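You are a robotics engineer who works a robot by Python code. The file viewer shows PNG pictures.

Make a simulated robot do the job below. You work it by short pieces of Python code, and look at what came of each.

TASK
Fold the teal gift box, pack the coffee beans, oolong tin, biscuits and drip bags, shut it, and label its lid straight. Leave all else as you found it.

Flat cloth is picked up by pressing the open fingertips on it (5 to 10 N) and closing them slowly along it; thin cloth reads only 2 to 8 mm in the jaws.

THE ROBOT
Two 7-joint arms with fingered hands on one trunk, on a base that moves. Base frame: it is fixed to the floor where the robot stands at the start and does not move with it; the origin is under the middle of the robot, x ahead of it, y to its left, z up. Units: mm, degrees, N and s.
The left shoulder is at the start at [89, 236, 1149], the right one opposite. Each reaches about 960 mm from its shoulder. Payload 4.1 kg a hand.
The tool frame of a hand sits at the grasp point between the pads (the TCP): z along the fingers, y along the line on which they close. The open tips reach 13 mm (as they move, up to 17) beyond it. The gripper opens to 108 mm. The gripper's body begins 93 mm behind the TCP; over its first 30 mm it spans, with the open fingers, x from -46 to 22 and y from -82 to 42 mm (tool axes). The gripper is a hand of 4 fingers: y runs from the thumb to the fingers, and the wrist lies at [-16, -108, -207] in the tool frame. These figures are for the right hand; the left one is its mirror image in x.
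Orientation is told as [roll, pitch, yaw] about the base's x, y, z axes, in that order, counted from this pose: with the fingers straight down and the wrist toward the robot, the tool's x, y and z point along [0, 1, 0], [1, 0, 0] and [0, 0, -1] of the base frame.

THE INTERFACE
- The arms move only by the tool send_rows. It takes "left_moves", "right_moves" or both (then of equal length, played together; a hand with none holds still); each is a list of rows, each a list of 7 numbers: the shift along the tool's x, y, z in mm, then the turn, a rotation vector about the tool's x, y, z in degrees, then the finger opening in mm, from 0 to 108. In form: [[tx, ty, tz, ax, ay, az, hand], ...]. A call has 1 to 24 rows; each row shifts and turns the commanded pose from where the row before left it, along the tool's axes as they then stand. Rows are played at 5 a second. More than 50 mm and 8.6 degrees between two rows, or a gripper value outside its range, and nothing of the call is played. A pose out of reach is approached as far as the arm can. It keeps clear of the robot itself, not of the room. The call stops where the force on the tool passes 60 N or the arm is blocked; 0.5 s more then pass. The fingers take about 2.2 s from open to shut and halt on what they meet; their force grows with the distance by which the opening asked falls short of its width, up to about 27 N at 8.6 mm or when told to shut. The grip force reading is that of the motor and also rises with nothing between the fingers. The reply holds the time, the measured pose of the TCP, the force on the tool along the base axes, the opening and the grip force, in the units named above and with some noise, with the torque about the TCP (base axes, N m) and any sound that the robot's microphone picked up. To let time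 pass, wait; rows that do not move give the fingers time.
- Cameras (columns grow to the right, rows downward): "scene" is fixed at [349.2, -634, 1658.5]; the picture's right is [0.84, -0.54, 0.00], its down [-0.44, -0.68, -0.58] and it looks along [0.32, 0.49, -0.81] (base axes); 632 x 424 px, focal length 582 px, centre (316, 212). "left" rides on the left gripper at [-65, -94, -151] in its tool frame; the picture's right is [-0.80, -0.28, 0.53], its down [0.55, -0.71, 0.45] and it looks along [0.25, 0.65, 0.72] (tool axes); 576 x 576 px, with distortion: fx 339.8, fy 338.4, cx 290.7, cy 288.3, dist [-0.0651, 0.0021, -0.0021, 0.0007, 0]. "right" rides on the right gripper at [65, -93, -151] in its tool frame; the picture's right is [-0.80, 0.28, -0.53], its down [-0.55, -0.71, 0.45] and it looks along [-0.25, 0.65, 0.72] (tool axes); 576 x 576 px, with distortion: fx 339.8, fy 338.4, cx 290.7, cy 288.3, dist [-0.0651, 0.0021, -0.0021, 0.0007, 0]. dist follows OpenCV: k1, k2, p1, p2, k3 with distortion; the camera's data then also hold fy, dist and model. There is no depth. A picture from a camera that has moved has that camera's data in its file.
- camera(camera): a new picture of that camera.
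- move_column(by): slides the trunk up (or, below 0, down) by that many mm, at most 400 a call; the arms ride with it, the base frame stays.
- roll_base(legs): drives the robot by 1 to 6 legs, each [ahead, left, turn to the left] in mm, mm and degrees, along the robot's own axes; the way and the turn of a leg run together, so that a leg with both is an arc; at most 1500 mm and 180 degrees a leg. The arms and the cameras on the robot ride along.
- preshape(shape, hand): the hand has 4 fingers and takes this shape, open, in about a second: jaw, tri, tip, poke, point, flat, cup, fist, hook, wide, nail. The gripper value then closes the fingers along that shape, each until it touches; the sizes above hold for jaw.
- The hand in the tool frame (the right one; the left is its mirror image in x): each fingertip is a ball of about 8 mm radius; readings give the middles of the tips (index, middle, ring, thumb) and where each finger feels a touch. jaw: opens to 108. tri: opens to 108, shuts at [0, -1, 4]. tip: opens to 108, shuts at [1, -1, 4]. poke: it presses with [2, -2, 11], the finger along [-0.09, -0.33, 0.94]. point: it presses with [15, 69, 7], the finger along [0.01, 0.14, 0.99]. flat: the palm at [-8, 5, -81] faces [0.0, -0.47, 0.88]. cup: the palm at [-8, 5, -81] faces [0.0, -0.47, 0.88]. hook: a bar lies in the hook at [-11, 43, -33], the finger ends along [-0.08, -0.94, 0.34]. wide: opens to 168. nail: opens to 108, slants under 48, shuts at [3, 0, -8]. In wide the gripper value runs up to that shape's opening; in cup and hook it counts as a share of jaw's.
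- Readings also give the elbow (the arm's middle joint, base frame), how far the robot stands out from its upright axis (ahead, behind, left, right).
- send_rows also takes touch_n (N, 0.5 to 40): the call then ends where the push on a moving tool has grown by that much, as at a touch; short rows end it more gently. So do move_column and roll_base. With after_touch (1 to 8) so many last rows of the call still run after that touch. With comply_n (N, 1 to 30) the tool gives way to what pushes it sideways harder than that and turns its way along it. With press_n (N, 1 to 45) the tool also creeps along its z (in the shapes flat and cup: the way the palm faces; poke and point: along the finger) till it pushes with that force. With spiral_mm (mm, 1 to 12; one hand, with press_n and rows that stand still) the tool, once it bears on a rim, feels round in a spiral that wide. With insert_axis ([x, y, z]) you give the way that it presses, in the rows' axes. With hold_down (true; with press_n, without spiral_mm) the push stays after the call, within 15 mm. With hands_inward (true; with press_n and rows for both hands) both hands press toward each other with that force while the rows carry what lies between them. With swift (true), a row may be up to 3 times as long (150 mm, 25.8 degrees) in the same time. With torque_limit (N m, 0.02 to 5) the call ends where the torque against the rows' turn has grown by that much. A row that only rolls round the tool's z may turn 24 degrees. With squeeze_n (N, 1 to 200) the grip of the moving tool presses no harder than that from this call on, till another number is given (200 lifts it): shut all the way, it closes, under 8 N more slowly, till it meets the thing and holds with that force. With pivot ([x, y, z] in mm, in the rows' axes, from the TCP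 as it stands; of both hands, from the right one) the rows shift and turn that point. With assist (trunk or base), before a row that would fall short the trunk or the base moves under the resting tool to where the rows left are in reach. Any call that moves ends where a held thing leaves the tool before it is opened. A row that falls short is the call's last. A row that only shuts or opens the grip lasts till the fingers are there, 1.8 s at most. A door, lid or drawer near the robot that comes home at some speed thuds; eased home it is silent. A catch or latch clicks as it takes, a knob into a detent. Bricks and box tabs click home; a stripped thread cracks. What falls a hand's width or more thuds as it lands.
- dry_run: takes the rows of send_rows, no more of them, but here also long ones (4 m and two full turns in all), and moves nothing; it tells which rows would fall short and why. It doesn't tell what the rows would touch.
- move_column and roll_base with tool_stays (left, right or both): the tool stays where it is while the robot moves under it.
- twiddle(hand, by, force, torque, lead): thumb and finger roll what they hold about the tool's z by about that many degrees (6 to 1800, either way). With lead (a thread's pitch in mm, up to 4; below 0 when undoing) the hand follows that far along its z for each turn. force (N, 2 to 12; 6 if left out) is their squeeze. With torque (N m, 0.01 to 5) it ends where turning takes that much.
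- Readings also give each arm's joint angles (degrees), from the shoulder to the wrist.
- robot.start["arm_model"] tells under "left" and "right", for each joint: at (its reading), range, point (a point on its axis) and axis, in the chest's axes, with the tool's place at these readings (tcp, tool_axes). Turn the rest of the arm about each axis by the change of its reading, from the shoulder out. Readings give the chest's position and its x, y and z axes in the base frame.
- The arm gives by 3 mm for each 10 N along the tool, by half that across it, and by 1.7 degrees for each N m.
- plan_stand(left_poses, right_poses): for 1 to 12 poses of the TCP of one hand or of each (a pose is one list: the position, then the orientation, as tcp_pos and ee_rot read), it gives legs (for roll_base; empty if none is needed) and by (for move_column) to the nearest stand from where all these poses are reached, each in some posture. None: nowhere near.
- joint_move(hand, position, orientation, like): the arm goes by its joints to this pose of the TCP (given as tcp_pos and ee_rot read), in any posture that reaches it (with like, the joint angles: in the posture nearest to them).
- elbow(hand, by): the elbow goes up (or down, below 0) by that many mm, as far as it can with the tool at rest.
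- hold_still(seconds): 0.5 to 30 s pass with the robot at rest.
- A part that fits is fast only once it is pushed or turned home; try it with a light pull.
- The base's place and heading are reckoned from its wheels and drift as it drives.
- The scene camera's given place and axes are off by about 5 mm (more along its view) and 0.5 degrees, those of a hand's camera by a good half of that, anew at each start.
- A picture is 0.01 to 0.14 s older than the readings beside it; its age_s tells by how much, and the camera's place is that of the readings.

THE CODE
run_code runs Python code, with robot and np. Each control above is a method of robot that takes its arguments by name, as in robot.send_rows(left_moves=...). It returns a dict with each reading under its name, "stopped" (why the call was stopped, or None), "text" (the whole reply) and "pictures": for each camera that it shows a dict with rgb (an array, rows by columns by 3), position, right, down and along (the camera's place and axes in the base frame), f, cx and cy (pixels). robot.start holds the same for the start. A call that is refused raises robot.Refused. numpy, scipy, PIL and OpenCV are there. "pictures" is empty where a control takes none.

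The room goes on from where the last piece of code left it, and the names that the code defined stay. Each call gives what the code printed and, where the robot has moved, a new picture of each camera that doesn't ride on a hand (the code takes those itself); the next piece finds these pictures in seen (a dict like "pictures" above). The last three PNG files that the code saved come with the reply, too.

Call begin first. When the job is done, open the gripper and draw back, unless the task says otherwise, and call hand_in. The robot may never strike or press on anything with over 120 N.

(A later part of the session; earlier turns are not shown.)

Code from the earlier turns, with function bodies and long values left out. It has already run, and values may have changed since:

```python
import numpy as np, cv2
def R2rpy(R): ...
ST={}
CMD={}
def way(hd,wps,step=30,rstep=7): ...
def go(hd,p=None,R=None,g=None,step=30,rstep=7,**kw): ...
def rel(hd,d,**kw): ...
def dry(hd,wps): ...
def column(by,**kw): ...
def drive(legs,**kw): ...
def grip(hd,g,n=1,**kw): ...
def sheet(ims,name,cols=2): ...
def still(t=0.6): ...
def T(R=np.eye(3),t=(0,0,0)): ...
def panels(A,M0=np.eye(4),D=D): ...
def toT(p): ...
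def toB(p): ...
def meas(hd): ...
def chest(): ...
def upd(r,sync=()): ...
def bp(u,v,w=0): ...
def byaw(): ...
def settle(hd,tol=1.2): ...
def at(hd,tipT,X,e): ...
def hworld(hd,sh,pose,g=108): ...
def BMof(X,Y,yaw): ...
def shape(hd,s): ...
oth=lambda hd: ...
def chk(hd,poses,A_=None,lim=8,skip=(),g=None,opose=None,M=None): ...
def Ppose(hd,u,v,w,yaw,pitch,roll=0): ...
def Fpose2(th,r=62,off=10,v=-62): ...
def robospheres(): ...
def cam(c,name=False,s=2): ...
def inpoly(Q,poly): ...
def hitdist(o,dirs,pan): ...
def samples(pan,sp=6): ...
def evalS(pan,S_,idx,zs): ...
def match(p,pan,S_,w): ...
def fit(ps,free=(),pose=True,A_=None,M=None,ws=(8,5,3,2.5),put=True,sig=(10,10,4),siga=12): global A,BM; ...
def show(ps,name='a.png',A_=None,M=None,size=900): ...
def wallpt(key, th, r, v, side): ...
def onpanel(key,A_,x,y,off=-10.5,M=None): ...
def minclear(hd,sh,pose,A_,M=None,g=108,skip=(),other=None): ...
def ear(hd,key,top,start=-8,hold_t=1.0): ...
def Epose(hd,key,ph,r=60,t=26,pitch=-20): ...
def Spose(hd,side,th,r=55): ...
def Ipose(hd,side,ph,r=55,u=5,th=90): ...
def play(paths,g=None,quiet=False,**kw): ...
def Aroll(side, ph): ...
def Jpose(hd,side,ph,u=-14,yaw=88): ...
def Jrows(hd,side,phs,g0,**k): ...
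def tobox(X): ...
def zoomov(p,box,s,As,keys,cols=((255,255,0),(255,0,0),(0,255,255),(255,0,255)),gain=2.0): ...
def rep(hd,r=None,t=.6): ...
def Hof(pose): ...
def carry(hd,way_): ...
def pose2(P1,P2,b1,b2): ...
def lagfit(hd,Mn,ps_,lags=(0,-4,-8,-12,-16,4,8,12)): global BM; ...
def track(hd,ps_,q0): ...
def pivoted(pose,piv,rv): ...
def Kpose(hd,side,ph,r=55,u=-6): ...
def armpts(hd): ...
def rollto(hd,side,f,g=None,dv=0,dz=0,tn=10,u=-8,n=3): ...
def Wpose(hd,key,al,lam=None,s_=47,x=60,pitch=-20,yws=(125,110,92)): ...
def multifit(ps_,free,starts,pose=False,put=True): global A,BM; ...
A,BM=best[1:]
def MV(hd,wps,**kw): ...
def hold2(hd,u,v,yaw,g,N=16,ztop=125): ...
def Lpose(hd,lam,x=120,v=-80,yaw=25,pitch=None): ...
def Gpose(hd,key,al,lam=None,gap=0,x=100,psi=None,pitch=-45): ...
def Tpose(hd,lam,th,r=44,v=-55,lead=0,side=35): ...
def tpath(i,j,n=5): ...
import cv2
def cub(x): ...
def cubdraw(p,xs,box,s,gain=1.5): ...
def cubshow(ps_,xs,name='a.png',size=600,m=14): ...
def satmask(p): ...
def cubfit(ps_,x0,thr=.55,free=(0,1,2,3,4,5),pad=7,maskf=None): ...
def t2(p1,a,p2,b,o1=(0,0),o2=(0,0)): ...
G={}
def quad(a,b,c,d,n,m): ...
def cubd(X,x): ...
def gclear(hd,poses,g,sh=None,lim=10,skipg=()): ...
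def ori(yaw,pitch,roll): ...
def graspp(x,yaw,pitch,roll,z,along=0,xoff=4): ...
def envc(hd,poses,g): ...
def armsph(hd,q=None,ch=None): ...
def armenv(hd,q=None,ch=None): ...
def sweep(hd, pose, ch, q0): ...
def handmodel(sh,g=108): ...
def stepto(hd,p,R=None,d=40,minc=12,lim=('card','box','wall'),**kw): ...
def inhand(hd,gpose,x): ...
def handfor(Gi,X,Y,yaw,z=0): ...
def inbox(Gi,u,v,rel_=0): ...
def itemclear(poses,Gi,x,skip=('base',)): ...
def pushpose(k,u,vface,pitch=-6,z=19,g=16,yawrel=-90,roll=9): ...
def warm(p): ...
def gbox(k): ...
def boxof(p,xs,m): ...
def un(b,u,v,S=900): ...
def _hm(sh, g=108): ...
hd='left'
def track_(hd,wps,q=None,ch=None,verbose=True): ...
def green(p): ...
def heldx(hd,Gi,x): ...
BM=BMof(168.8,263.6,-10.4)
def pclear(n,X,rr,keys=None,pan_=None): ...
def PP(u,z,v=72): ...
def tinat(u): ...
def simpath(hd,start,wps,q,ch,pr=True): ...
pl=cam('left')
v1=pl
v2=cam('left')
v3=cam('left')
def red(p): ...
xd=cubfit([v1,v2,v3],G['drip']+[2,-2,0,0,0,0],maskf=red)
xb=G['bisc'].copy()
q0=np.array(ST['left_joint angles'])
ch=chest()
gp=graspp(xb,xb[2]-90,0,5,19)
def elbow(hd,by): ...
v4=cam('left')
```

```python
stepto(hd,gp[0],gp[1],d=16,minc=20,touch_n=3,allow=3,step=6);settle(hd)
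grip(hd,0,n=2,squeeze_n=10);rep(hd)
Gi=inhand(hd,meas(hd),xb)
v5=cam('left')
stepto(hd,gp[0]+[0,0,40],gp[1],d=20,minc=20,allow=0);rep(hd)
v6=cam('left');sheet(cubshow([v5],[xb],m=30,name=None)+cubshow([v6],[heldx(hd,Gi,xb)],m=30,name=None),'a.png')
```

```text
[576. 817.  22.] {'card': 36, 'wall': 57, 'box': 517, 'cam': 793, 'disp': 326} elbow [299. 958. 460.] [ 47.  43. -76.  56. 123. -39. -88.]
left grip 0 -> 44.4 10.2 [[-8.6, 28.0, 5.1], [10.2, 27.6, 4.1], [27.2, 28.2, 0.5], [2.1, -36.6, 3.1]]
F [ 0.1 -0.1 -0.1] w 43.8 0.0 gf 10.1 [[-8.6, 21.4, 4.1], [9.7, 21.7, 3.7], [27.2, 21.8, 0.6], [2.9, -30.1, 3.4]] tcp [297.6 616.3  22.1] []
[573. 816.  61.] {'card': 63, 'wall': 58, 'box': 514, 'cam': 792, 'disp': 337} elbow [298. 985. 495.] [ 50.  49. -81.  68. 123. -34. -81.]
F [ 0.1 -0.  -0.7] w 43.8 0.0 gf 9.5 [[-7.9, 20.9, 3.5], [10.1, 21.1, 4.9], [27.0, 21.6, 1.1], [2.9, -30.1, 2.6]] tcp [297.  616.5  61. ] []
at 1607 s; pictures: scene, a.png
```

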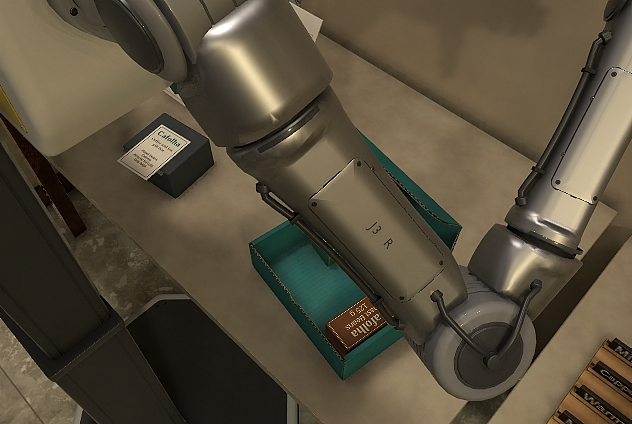

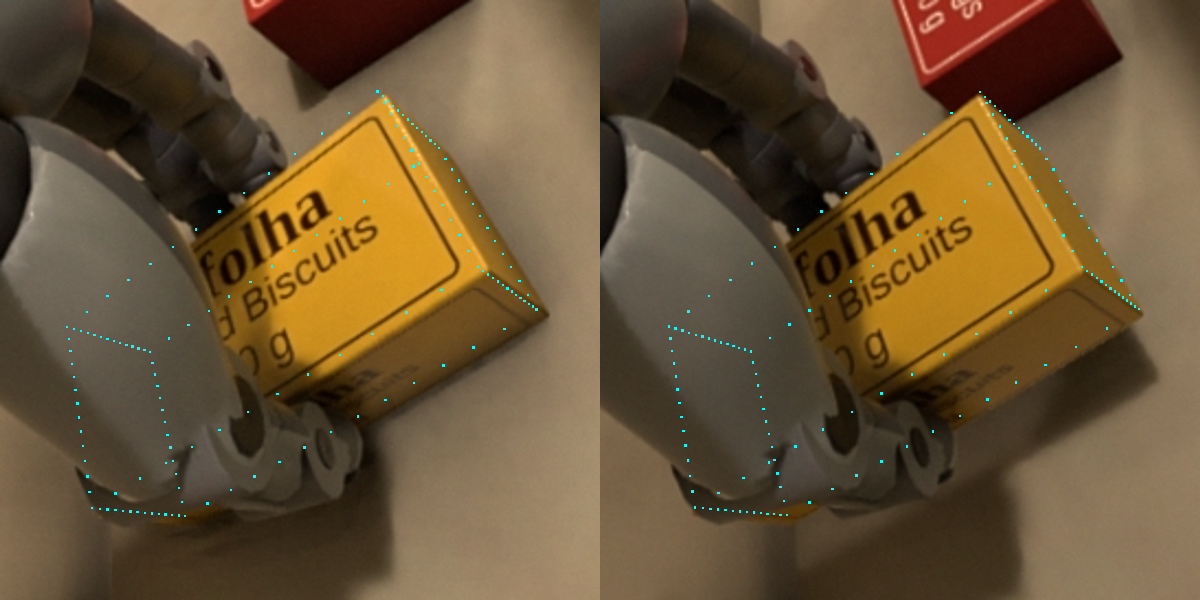

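```python
Gi=T(np.eye(3),[0,-3.5,0])@Gi;del G['bisc']
stepto(hd,gp[0]+[0,0,200],gp[1],d=40,minc=25)
stepto(hd,gp[0]+[-10,-10,345],gp[1],d=40,minc=25)
stepto(hd,(490,630,380),ori(-60,0,5),d=50,minc=25)
rep(hd);print(toT(ST['chest position']))
```

```text
[574. 815. 223.] {'card': 133, 'wall': 59, 'box': 548, 'cam': 791, 'disp': 424} elbow [ 291. 1042.  624.] [ 66.  66. -90.  92. 120. -33. -63.]
[566. 805. 368.] {'card': 247, 'wall': 68, 'box': 549, 'cam': 789, 'disp': 521} elbow [ 260. 1064.  710.] [ 79.  76. -89. 105. 121. -40. -51.]
[491. 630. 382.] {'card': 234, 'wall': 166, 'box': 430, 'cam': 788, 'disp': 446} elbow [ 304. 1025.  691.] [ 80.  67. -94. 131.  50. -38.  40.]
F [ 0.1 -0.1 -0.8] w 43.8 0.0 gf 10.2 [[-8.3, 21.2, 4.6], [9.8, 20.9, 3.9], [26.7, 20.8, -0.4], [3.1, -29.8, 3.3]] tcp [251.3 418.4 381.7] []
[-58.7 524.3 641.5]
at 1623 s; pictures: scene
```

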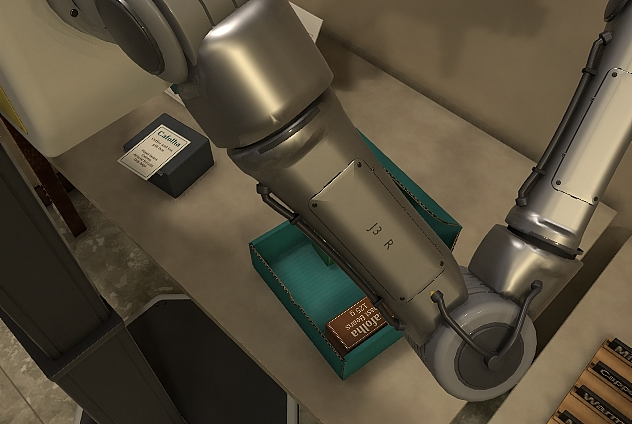

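```python
drive([[-380,-99,0]],touch_n=8)
print(toT(ST['chest position']),meas(hd)[0],meas('right')[0])
column(-130)
X=bp(-38,14)
tp=inbox(Gi,-8,14)
wps=[handfor(Gi,105,430,byaw()+15,170),handfor(Gi,X[0],X[1],byaw(),115)]
print(R2rpy(wps[-1][1]));ps_=way(hd,wps,10,4)
print(chk(hd,ps_,g=48,lim=25),itemclear(ps_,Gi,xb));track_(hd,wps+[tp]);dry(hd,wps+[tp]);
```

```text
t=1632.1 stop=
  left p=[107.  539.9 381.5] r=[  4.8   0.1 -59.3] F=[-0.2  1.  -2. ] w=44.2 gf=10.3 q=[ 80  67 -94 131  50 -38  40]
  right p=[ 81.3 -15.2 379.6] r=[ 0.3 -9.9 30.2] F=[-0.5 -0.1  0. ] w=103.6 gf=0.0 q=[  6  41  21 123  66 -88 -14]
  > left_touch: [[-7.5, 21.5, 3.9], [10.4, 21.2, 4.7], [27.0, 20.5, -0.6], [2.6, -29.4, 2.8]]
[-10.4, -238.4, 12.5] [-4.1, -238.7, 1421.8]
[-441.9  431.9  641.3] [107.  539.9 381.5] [ 81.3 -15.2 379.6]
t=1634.2 stop=
  left p=[107.2 540.6 253.2] r=[  4.8   0.  -59.3] F=[ 0.8  0.5 -0.1] w=43.9 gf=10.0 q=[ 80  67 -94 131  50 -38  40]
  right p=[ 80.2 -15.3 249.8] r=[  0.3 -10.   30.2] F=[ 0.3 -0.8 -0.9] w=103.6 gf=0.1 q=[  6  41  21 123  66 -88 -14]
  > left_touch: [[-9.9, 22.1, 4.0], [9.5, 21.9, 4.4], [25.8, 22.0, 0.3], [2.3, -29.7, 2.4]]
[   4.8    0.1 -100.2]
{} {}
[105. 512. 238.] 0.0 [ 81.  62. -96. 128.  53. -36.  34.] 16 328 267 273
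[104. 483. 223.] 0.0 [ 82.  57. -98. 125.  55. -33.  28.] 19 315 240 261
[102. 455. 207.] 0.0 [  83.   52. -100.  122.   59.  -30.   22.] 22 303 212 252
[100. 426. 192.] 0.0 [  85.   47. -102.  118.   65.  -26.   14.] 26 291 185 247
[107. 390. 178.] 0.0 [  87.   41. -104.  112.   70.  -24.    9.] 32 281 153 250
[114. 354. 165.] 0.0 [  89.   34. -105.  106.   78.  -21.    2.] 38 274 120 258
[121. 318. 151.] 0.001 [  90.   28. -105.   99.   90.  -20.  -11.] 42 274 90 270
[129. 282. 137.] 0.0 [  89.   22. -102.   90.  101.  -25.  -24.] 45 277 65 287
[138. 280.  99.] 0.0 [  84.   19. -101.   84.  102.  -26.  -30.] 42 254 52 265
[148. 278.  62.] 0.0 [ 79.  16. -99.  77. 104. -28. -37.] 39 232 41 244
[158. 276.  24.] 0.0 [ 75.  12. -96.  68. 106. -30. -45.] 35 210 23 223
every row is in reach
left fingertips at the last pose, as now bent (base frame): [[608.0, -285.0, 799.0], [627.0, -285.0, 800.0], [642.0, -284.0, 805.0], [617.0, -221.0, 801.0]]
at 1634 s; pictures: scene
```

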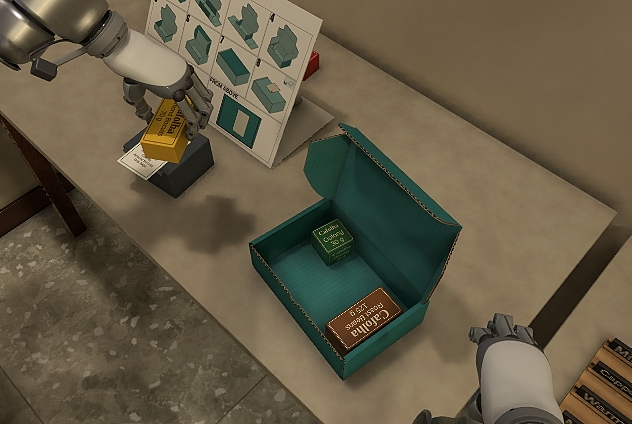

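```python
for w in wps: stepto(hd,*w,d=50,minc=25)
settle(hd);rep(hd)
pl=cam('left');sc=cam('scene');pr=cam('right')
Mold=BM.copy()
fit([pl],[],put=False);fit([pr],[],put=False);fit([sc],[],put=False)
show([pl,pr],size=750)
cubshow([pl,sc],[heldx(hd,Gi,xb)],name='b.png',m=25)
```

```text
[100. 424. 190.] {'card': 294, 'wall': 524, 'box': 187, 'cam': 734, 'disp': 248} elbow [ -6. 829. 543.] [  85.   48. -102.  118.   64.  -26.   15.]
[129. 283. 133.] {'card': 277, 'wall': 473, 'box': 67, 'cam': 663, 'disp': 286} elbow [ 30. 673. 507.] [  86.   22. -100.   91.   97.  -26.  -23.]
F [-0.2 -0.2 -0.6] w 44.0 0.0 gf 9.9 [[-9.3, 22.7, 3.4], [9.8, 22.3, 4.0], [27.0, 22.2, -0.3], [3.2, -29.5, 3.5]] tcp [-41.3  10.  136.4] []
fit [165.4 261.8 -10.6] {} [108] med 0.2
fit [165.5 262.6 -10.5] {} [241] med 0.26
fit [167.6 265.9  -9.9] {} [273] med 0.46
at 1645 s; pictures: scene, a.png, b.png
```

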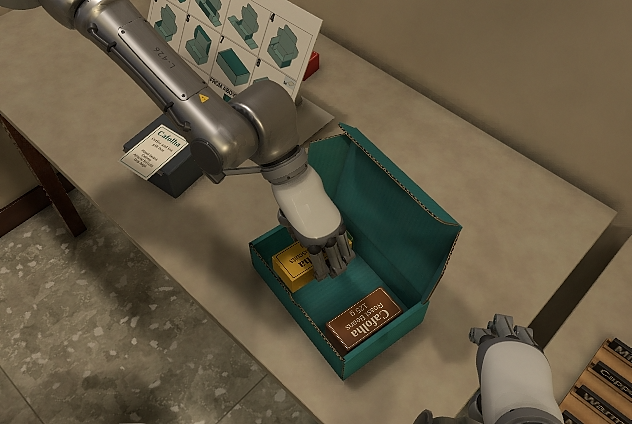

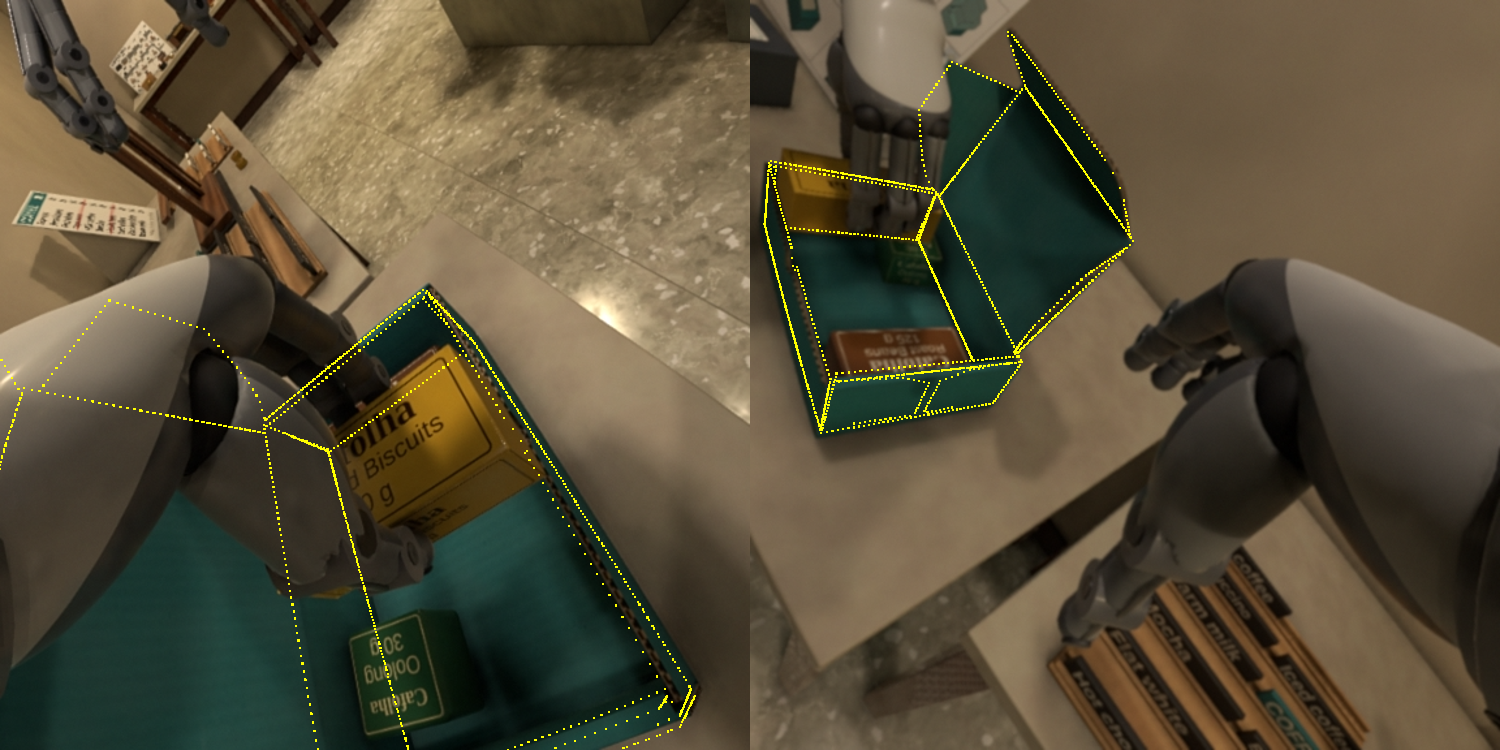

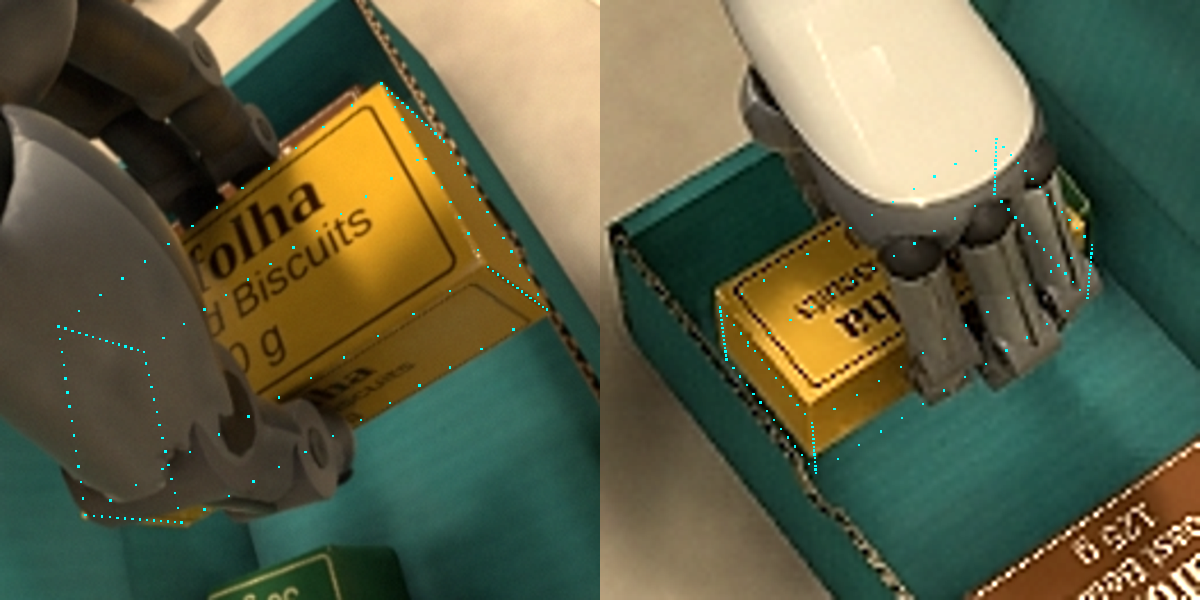

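```python
def setBM(M):
    global BM
    for k in('beans','tin','bisc','drip'):
        if k in G and len(G[k])>6:
            c=tobox([G[k][0],G[k][1],0])[0];dy=G[k][2]-byaw();old=BM;BM=M;G[k][:2]=bp(c[0],c[1])[:2];G[k][2]=byaw()+dy;BM=old
    BM=M
setBM(BMof(165.5,262.2,-10.55))
cubshow([pl],[G['tin']],m=25,name='a.png')
gbox('tin');gbox('beans')
tp=inbox(Gi,-8,15)
def BX(tp,du,z,dv=0): return (tp[0]+BM[:3,:3]@[du,dv,z],tp[1])
wps=[BX(tp,-6,92),BX(tp,-2,55),BX(tp,0,6)]
ps_=way(hd,wps,8,4);print(chk(hd,ps_,g=48,lim=25),itemclear(ps_,Gi,xb),gclear(hd,ps_,44),gclear(hd,[tp],60))
```

```text
tin centre [48.6 71.6] yaw 0.1 u 22.0 75.0 v 46.0 98.0
beans centre [ -3.3 -79.3] yaw -0.0 u -59.0 53.0 v -107.0 -52.0
{'WL': (12.0, 'wrist', 15), 'base': (15.0, 'itip', 15), 'table': (17.0, 'itip', 15)} {'tin': (5, 10)} {'beans': (6, 'm1', 15)} {'beans': (-1, 'm1', 0)}
at 1645 s; pictures: a.png
```

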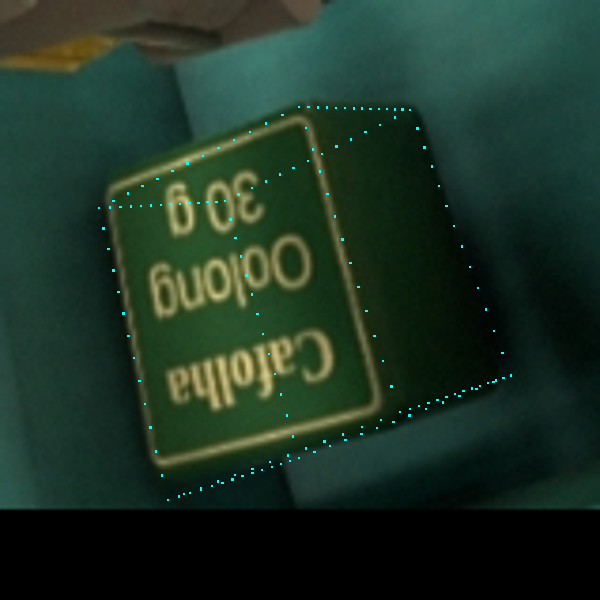

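```python
tp=inbox(Gi,-8,13)
MV(hd,[BX(tp,-6,92),BX(tp,-2,55)],step=8,touch_n=2.5);settle(hd)
v7=cam('left');sc=cam('scene');pr=cam('right')
MV(hd,[BX(tp,0,7)],step=5,touch_n=2.5);settle(hd)
r=go(hd,tp[0]+[0,0,-4],step=1.5,touch_n=2.5);rep(hd,r)
xh=heldx(hd,Gi,xb);print(xh,armenv(hd))
pl=cam('left');pr=cam('right');cubshow([pl,pr],[xh,G['tin']],name='b.png',m=30,size=750)
```

```text
t=1657.0 stop=stopped in row 6 (left hand): the force on the tool changed by as much
  left p=[155.4 274.6  25.9] r=[   4.7    0.  -100.3] F=[ 0.4 -0.7 -1.8] w=44.5 gf=10.0 q=[ 74  13 -96  70 103 -30 -42]
  > left_touch: [[-9.1, 20.3, 3.8], [10.2, 20.5, 3.9], [27.1, 20.1, -0.7], [2.5, -30.6, 2.7]]
F [ 0.  -0.  -0.6] w 44.5 0.0 gf 9.7 [[-9.2, 21.4, 3.5], [10.2, 20.9, 3.8], [27.0, 21.2, -0.7], [3.4, -29.5, 2.3]] tcp [-12.1  10.4  25.9] []
[160.9 277.  -10.5 109.   51.   33.    3.8] {'card': 217, 'wall': 447, 'box': 27, 'cam': 731, 'disp': 227}
at 1658 s; pictures: scene, b.png
```

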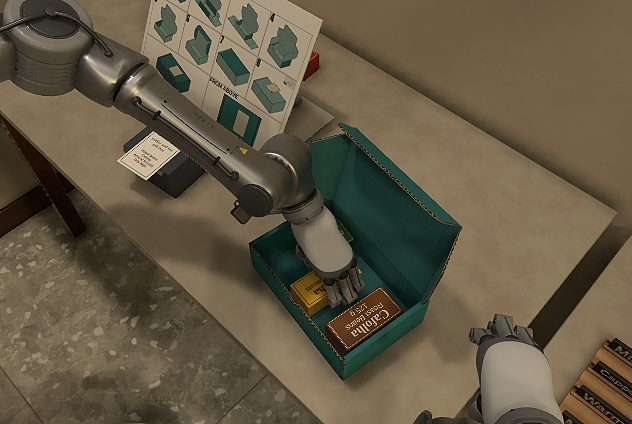

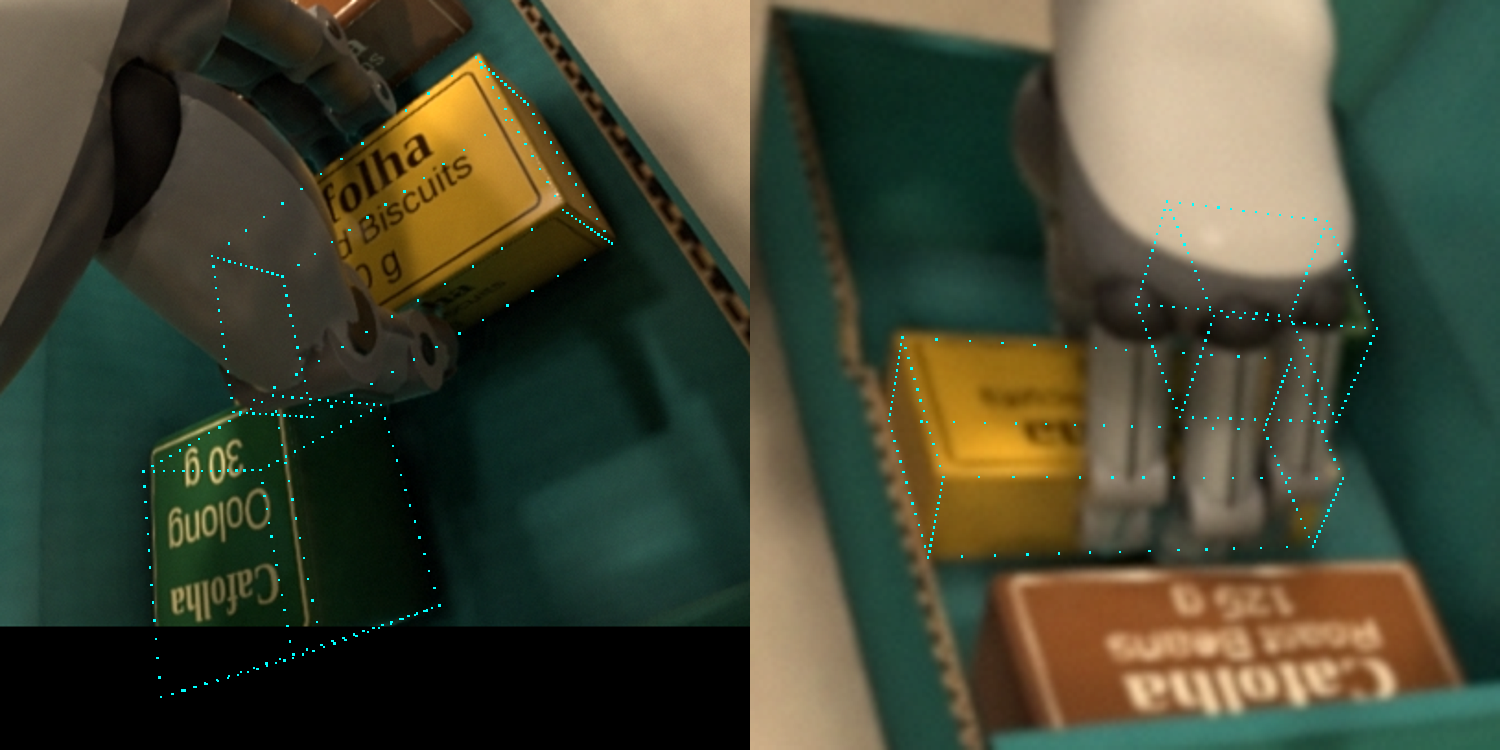

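```python
rel(hd,[0,0,-1.8],quiet=True);rep(hd)
grip(hd,60,n=2);rep(hd)
G['bisc']=np.array([*xh[:6],2.])
cur=CMD[hd]
MV(hd,[BX(cur,0,40),BX(cur,-15,85),BX(cur,-35,135)],step=8,touch_n=3,allow=3)
MV(hd,[(bp(-45,45,180),ori(byaw()-30,0,0))],step=15,rstep=6);settle(hd)
pl=cam('left');sc=cam('scene');pr=cam('right')
cubshow([pl,sc,pr],[G['tin'],G['beans'],G['bisc']],m=20,size=640)
```

```text
F [ 0.3 -0.2  2.9] w 44.5 0.0 gf 10.2 [[-7.9, 20.1, 4.7], [8.8, 22.3, 4.5], [27.4, 21.5, -0.3], [2.8, -29.4, 3.0]] tcp [-12.3  10.2  25.4] []
left grip 60 -> 61.1 0.0 [[-8.3, 37.4, 3.7], [10.2, 37.8, 4.1], [27.6, 37.9, 0.2], [3.8, -38.9, 3.6]]
F [0.2 1.  0.5] w 60.8 60.0 gf 0.0 None tcp [-13.3  10.2  22.8] []
at 1671 s; pictures: scene, a.png
```

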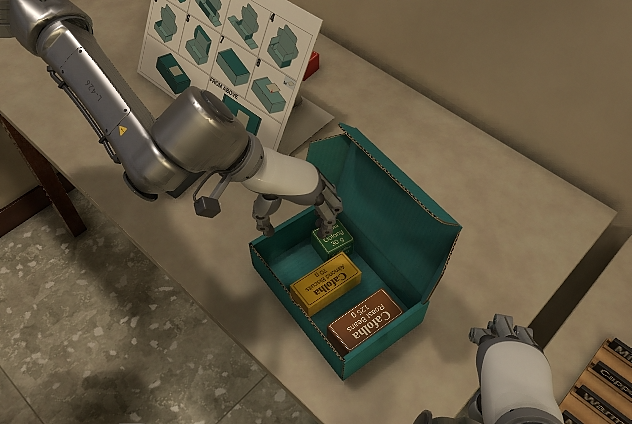

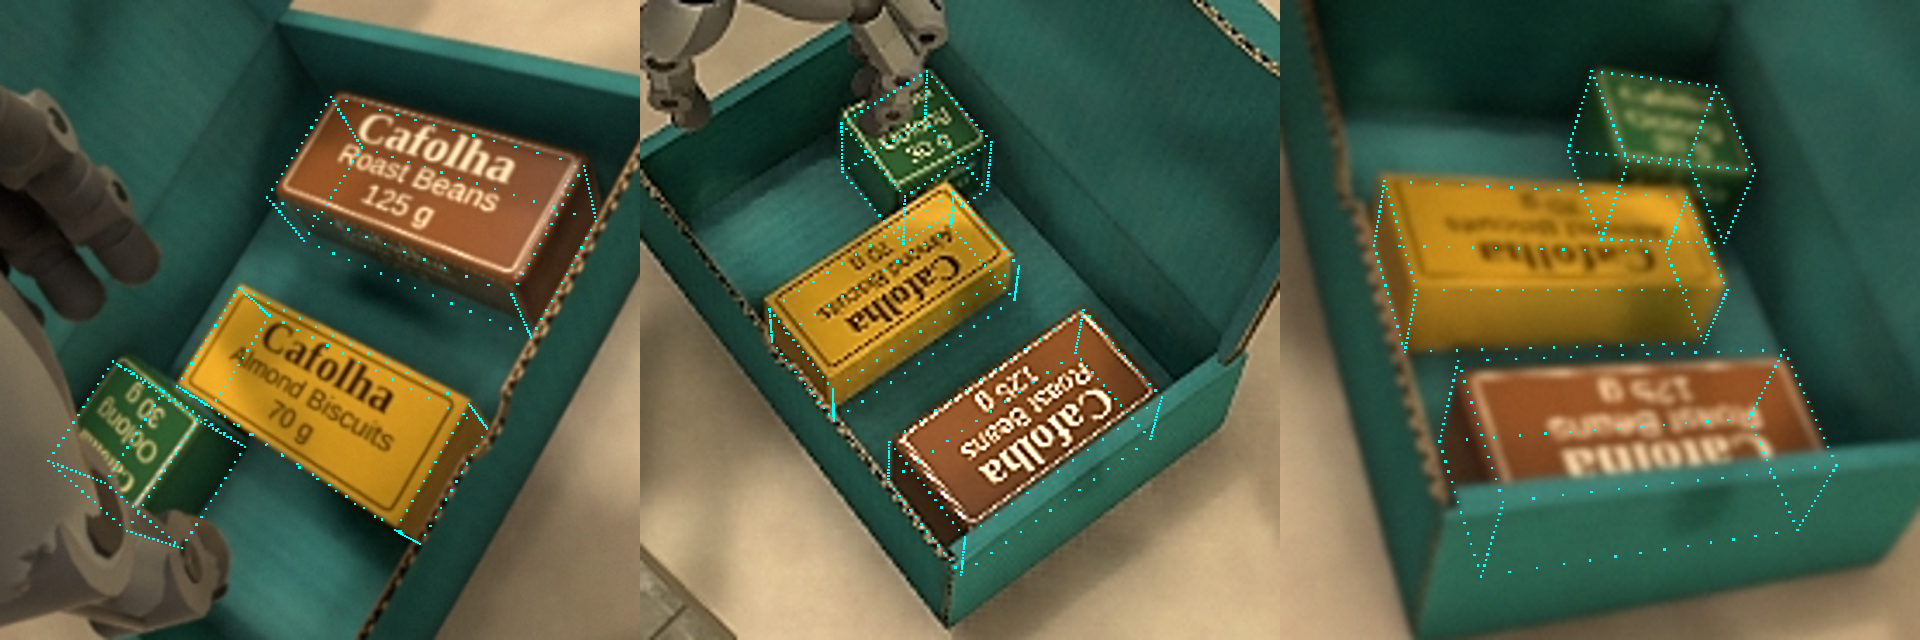

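```python
fit([pl],[],put=False);fit([pr],[],put=False)
def yellow(p):
    f=cv2.GaussianBlur(p['rgb'].astype(np.float32),(0,0),.6);return (f[...,0]>f[...,2]*3)&(f[...,0]>f[...,1])
def Gfit(k,ps_,maskf,free=(0,1,2),shift=(0,0)):
    x=G[k].copy();x[:2]+=BM[:2,:2]@shift;G[k]=cubfit(ps_,x,maskf=maskf,free=free,pad=5);gbox(k)
MV(hd,[(bp(-45,-15,175),ori(byaw()-5,0,0))],step=15,rstep=6);settle(hd);pl2=cam('left');fit([pl2],[],put=False)
Gfit('beans',[pl,pl2],warm,shift=(0,-3));Gfit('bisc',[pl],yellow)
cubshow([pl,pl2],[G['beans']],m=25,size=800)
```

```text
fit [165.2 262.2 -11.6] {} [151] med 0.48
fit [165.2 262.3 -10.5] {} [264] med 0.28
fit [165.4 259.3 -10.7] {} [152] med 0.44
[143.8 180.5 -10.8 112.   55.   44.    2. ] med 1.8
beans centre [ -6.3 -84.3] yaw -0.3 u -62.0 50.0 v -112.0 -57.0
[161.1 276.1 -10.9 109.   51.   33.    2. ] med 0.65
bisc centre [-6.9 12.9] yaw -0.3 u -62.0 48.0 v -13.0 39.0
at 1674 s; pictures: scene, a.png
```

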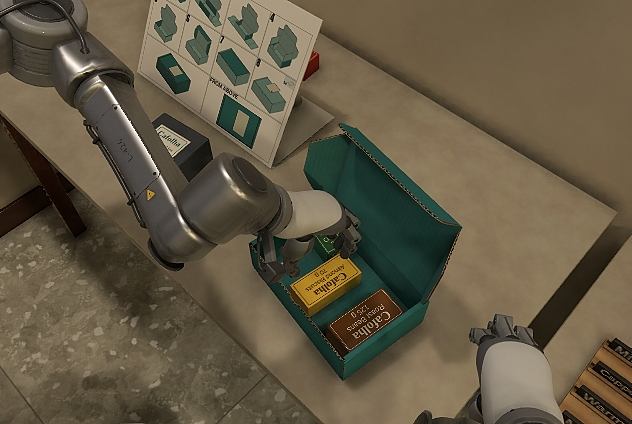

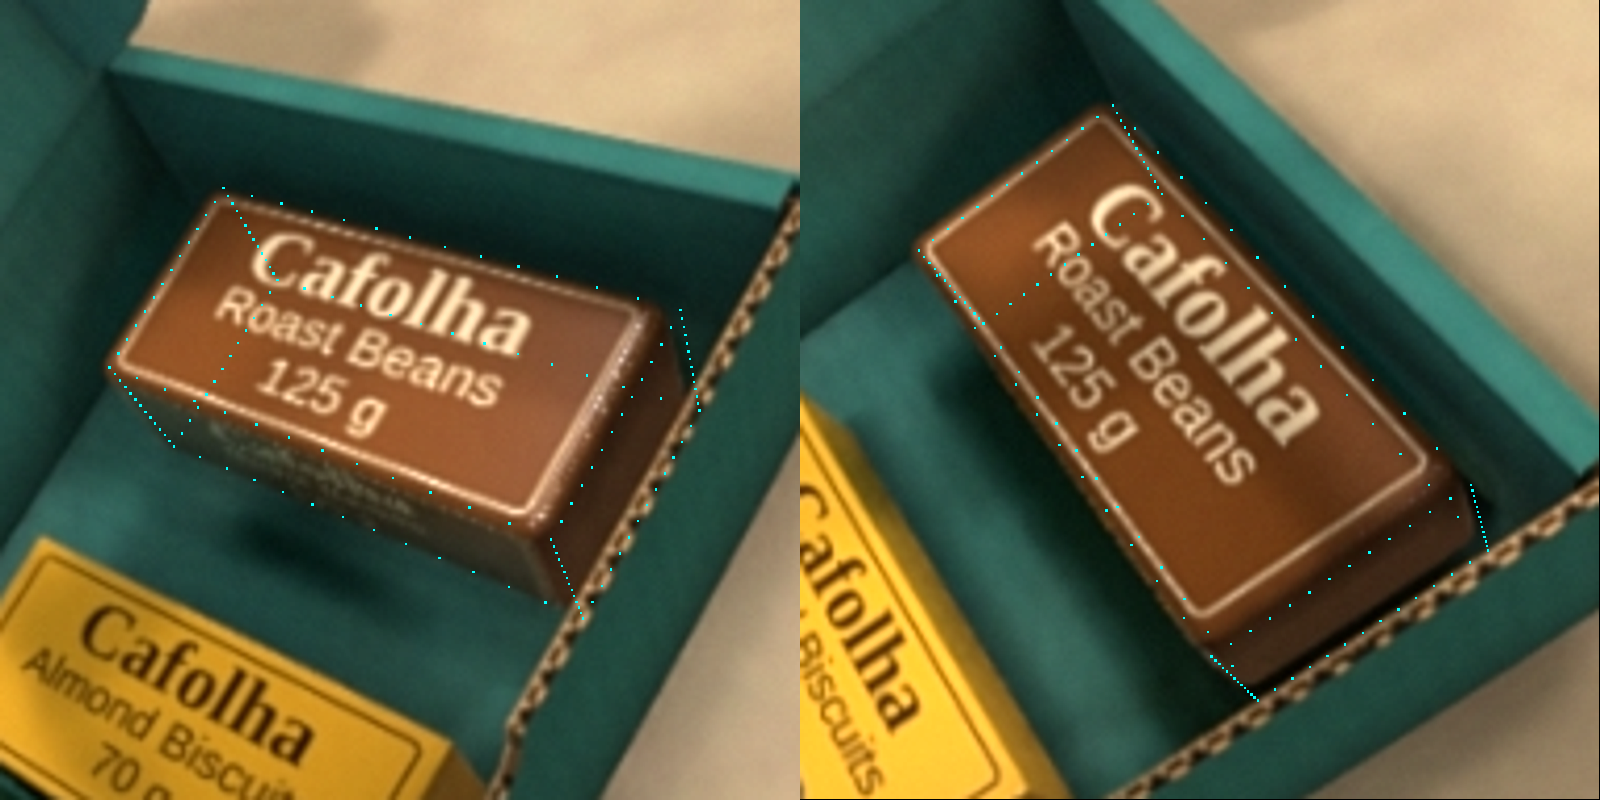

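```python
G['beans'][:2]=bp(-3,-83)[:2];G['beans'][2]=byaw()
pan=panels(A,BM);res=[]
xB=G['bisc']
for sh_,g_,tipT in(('poke',108,(2.6,0,3)),('jaw',4,(-9,8,3)),('tri',4,(0,8,3))):
  for yaw in range(-105,46,15):
    for pitch in (-20,-10,0,10,20):
      for roll in (-10,0,10,20):
       for z in (24,):
        R=ori(byaw()+yaw,pitch,roll);w=(1e9,)
        v=70
        for _ in range(4):
            n,X,rr=hworld(hd,sh_,at(hd,tipT,bp(-7,v,z),R),g_);d=cubd(X,xB)-rr;v-=d.min()
        if abs(d.min())>.7 or v>66 or v<44: continue
        j=d.argmin();cb=tobox(X[j])[0]
        if cb[2]>37 or abs(cb[0]+7)>(8 if sh_=='poke' else 20): continue
        for dv,zz in((6,70),(6,z),(-20,z),(-41,z)):
            n_,X,rr=hworld(hd,sh_,at(hd,tipT,bp(-7,v+dv,zz),R),g_);c=pclear(n_,X,rr)
            for k in('tin','beans'):
                dd=cubd(X,G[k])-rr
                if dd.min()<c[0]: c=(round(dd.min(),1),k,n_[dd.argmin()])
            if c[0]<w[0]: w=c+(dv,zz)
            if w[0]<0: break
        res.append((w,sh_,g_,yaw,pitch,roll,z,round(v,1),n[j],cb.round()))
res.sort(key=lambda r:-r[0][0])
for r in res[:20]: print(r)
```

```text
((np.float64(10.2), 'tin', 'm1', 6, 24), 'poke', 108, -30, -10, 0, 24, np.float64(50.9), 'i2', array([-3., 47., 36.]))
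((np.float64(8.4), 'tin', 'i1', 6, 24), 'poke', 108, 45, 0, 0, 24, np.float64(46.4), 'itip', array([-7., 47., 24.]))
((np.float64(7.9), 'F', 't0', 6, 24), 'poke', 108, -45, -10, 20, 24, np.float64(54.8), 'i2', array([-6., 47., 35.]))
((np.float64(7.5), 'F', 't1', 6, 24), 'poke', 108, -30, -10, 10, 24, np.float64(52.7), 'i2', array([-3., 47., 36.]))
((np.float64(7.5), 'tin', 'm1', 6, 24), 'poke', 108, -15, -10, -10, 24, np.float64(47.8), 'i2', array([-1., 47., 36.]))
((np.float64(7.2), 'tin', 'm1', 6, 24), 'poke', 108, -45, 0, 10, 24, np.float64(54.8), 'i2', array([-4., 47., 35.]))
((np.float64(7.1), 'tin', 'm1', 6, 24), 'poke', 108, -15, 0, 20, 24, np.float64(53.8), 'i2', array([-1., 47., 34.]))
((np.float64(7.0), 'Li', 't1', 6, 24), 'poke', 108, -45, -10, 10, 24, np.float64(53.4), 'i2', array([-5., 47., 36.]))
((np.float64(6.8), 'tin', 'm1', 6, 24), 'poke', 108, -30, -10, -10, 24, np.float64(49.2), 'i2', array([-2., 47., 36.]))
((np.float64(6.6), 'tin', 'm1', 6, 24), 'poke', 108, -30, 0, 10, 24, np.float64(53.7), 'i2', array([-2., 47., 35.]))
((np.float64(6.6), 'tin', 'm1', 6, 24), 'poke', 108, -15, 0, 10, 24, np.float64(52.1), 'i2', array([-0., 47., 35.]))
((np.float64(6.6), 'tin', 'm1', 6, 24), 'poke', 108, 30, 0, 0, 24, np.float64(46.4), 'itip', array([-7., 46., 24.]))
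((np.float64(5.6), 'F', 't1', 6, 24), 'poke', 108, -15, -10, 0, 24, np.float64(49.6), 'i2', array([-2., 47., 36.]))
((np.float64(5.0), 'tin', 'm1', 6, 24), 'poke', 108, -45, 0, 0, 24, np.float64(53.5), 'i2', array([-2., 47., 35.]))
((np.float64(5.0), 'tin', 'm1', 6, 24), 'poke', 108, -30, 0, 0, 24, np.float64(52.0), 'i2', array([-1., 47., 35.]))
((np.float64(5.0), 'tin', 'm1', 6, 24), 'poke', 108, -15, 0, 0, 24, np.float64(50.2), 'i2', array([ 0., 47., 35.]))
((np.float64(5.0), 'tin', 'm1', 6, 24), 'poke', 108, 0, 0, 0, 24, np.float64(48.2), 'i2', array([ 1., 47., 35.]))
((np.float64(5.0), 'tin', 'm1', 6, 24), 'poke', 108, 15, 0, 0, 24, np.float64(46.4), 'itip', array([-7., 46., 24.]))
((np.float64(4.7), 'tin', 'i1', 6, 24), 'poke', 108, 0, 0, 20, 24, np.float64(51.9), 'i2', array([ 1., 47., 34.]))
((np.float64(3.8), 'Li', 't1', 6, 24), 'poke', 108, -45, -20, 10, 24, np.float64(51.8), 'i2', array([-7., 47., 37.]))
at 1674 s; pictures: none, as the robot has not moved
```

```python
Rp=ori(byaw()-30,-10,0);tipT=(2.6,0,3)
def PQ(v,z,u=-9.5): return at(hd,tipT,bp(u,v,z),Rp)
shape(hd,'poke')
wps=[PQ(57,140,-35),PQ(58,80,-14),PQ(58,24)]
ps_=way(hd,wps,8,4);print(chk(hd,ps_,lim=20),gclear(hd,ps_,108))
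MV(hd,wps[:1],step=15,rstep=6);settle(hd)
MV(hd,wps[1:],step=8,touch_n=3,allow=5);settle(hd)
MV(hd,[PQ(29,24)],step=3,touch_n=3,allow=5);rep(hd)
pl=cam('left');pr=cam('right');sc=cam('scene')
x=G['bisc'].copy();x[:2]=bp(-7,13-22)[:2]
cubshow([pl,pr,sc],[x,G['beans']],m=20,size=640)
```

```text
left poke [[-1.9, 7.1, 5.5], [10.4, -3.2, -45.5], [27.7, -8.4, -53.9], [-6.8, 1.7, -42.5]] 0.0
{'F': (9.0, 't1', 25), 'Ls': (16.0, 't1', 24), 'Li': (14.0, 't1', 24), 'base': (14.0, 'itip', 26), 'table': (16.0, 'itip', 26)} {'bisc': (7, 'i2', 26)}
F [-0.1  0.3  0. ] w 0.0 108.0 gf 0.0 None tcp [-8.5 30.5 27.1] []
at 1690 s; pictures: scene, a.png
```

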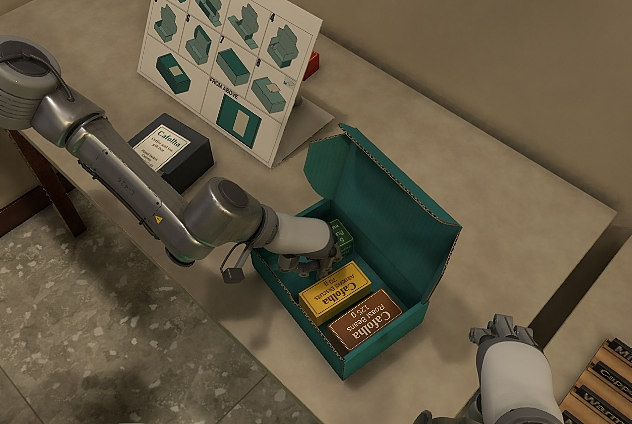

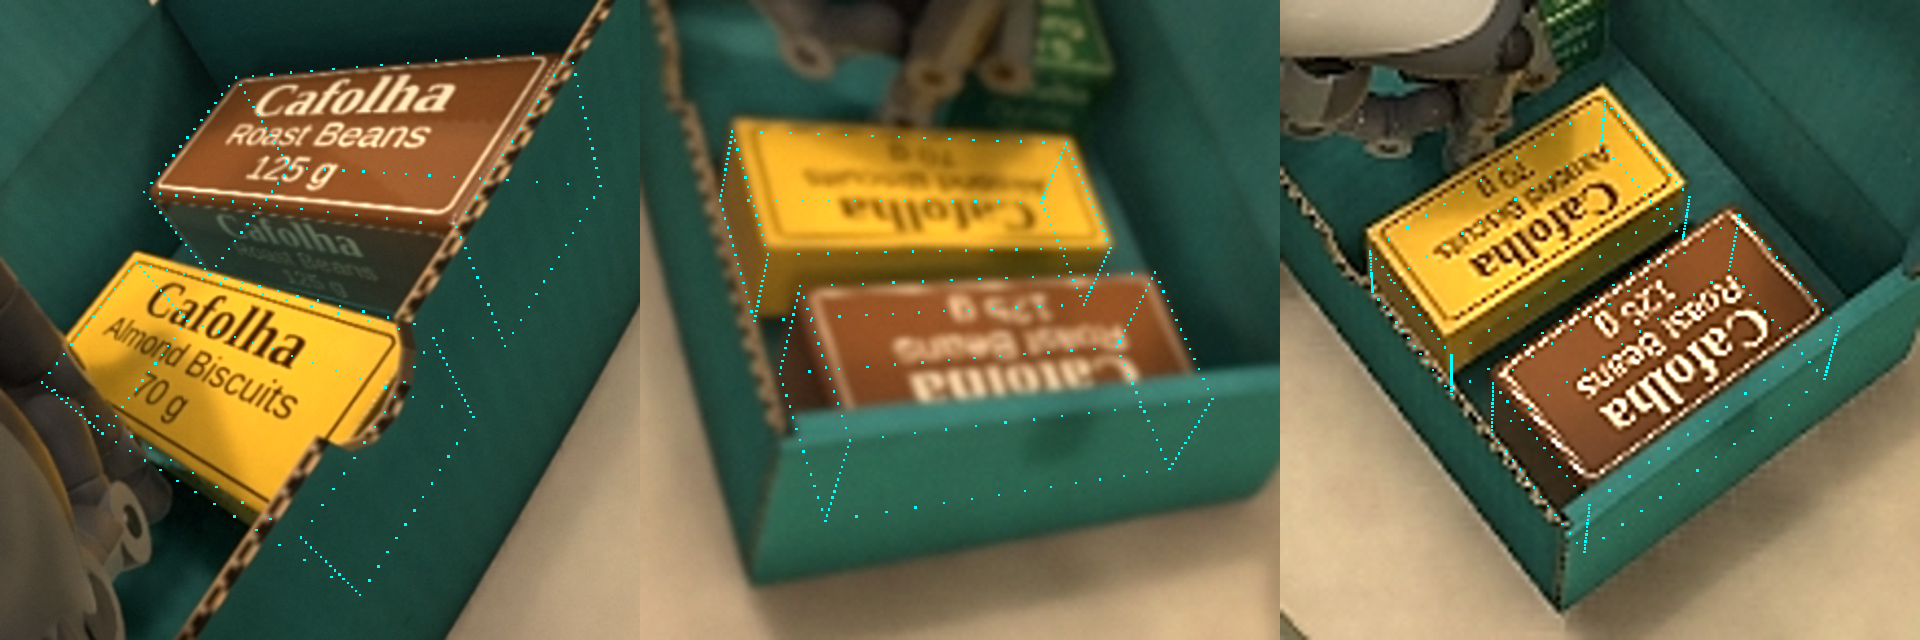

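```python
MV(hd,[PQ(11.5,24,-8.5)],step=3,touch_n=2.5,allow=5);rep(hd)
G['bisc'][:2]=bp(-6,-26.5)[:2]
MV(hd,[PQ(22,28),PQ(28,80,-14),PQ(35,150,-40)],step=10,allow=5)
MV(hd,[(bp(-45,35,180),ori(byaw()-15,0,0))],step=15,rstep=6);shape(hd,'jaw');settle(hd)
pl=cam('left');pr=cam('right');sc=cam('scene');fit([pl],[],put=False)
cubshow([pl,pr,sc],[G['bisc'],G['beans'],G['tin']],m=20,size=640)
```

```text
F [0.3 0.4 0.3] w 0.0 108.0 gf 0.2 None tcp [-7.1 15.8 27.5] []
left jaw [[-8.3, 59.7, 3.8], [10.0, 53.8, 3.3], [28.3, 56.5, 1.0], [6.9, -58.2, 2.5]] 102.2
fit [165.4 259.6 -10.8] {} [135] med 0.28
at 1700 s; pictures: scene, a.png
```

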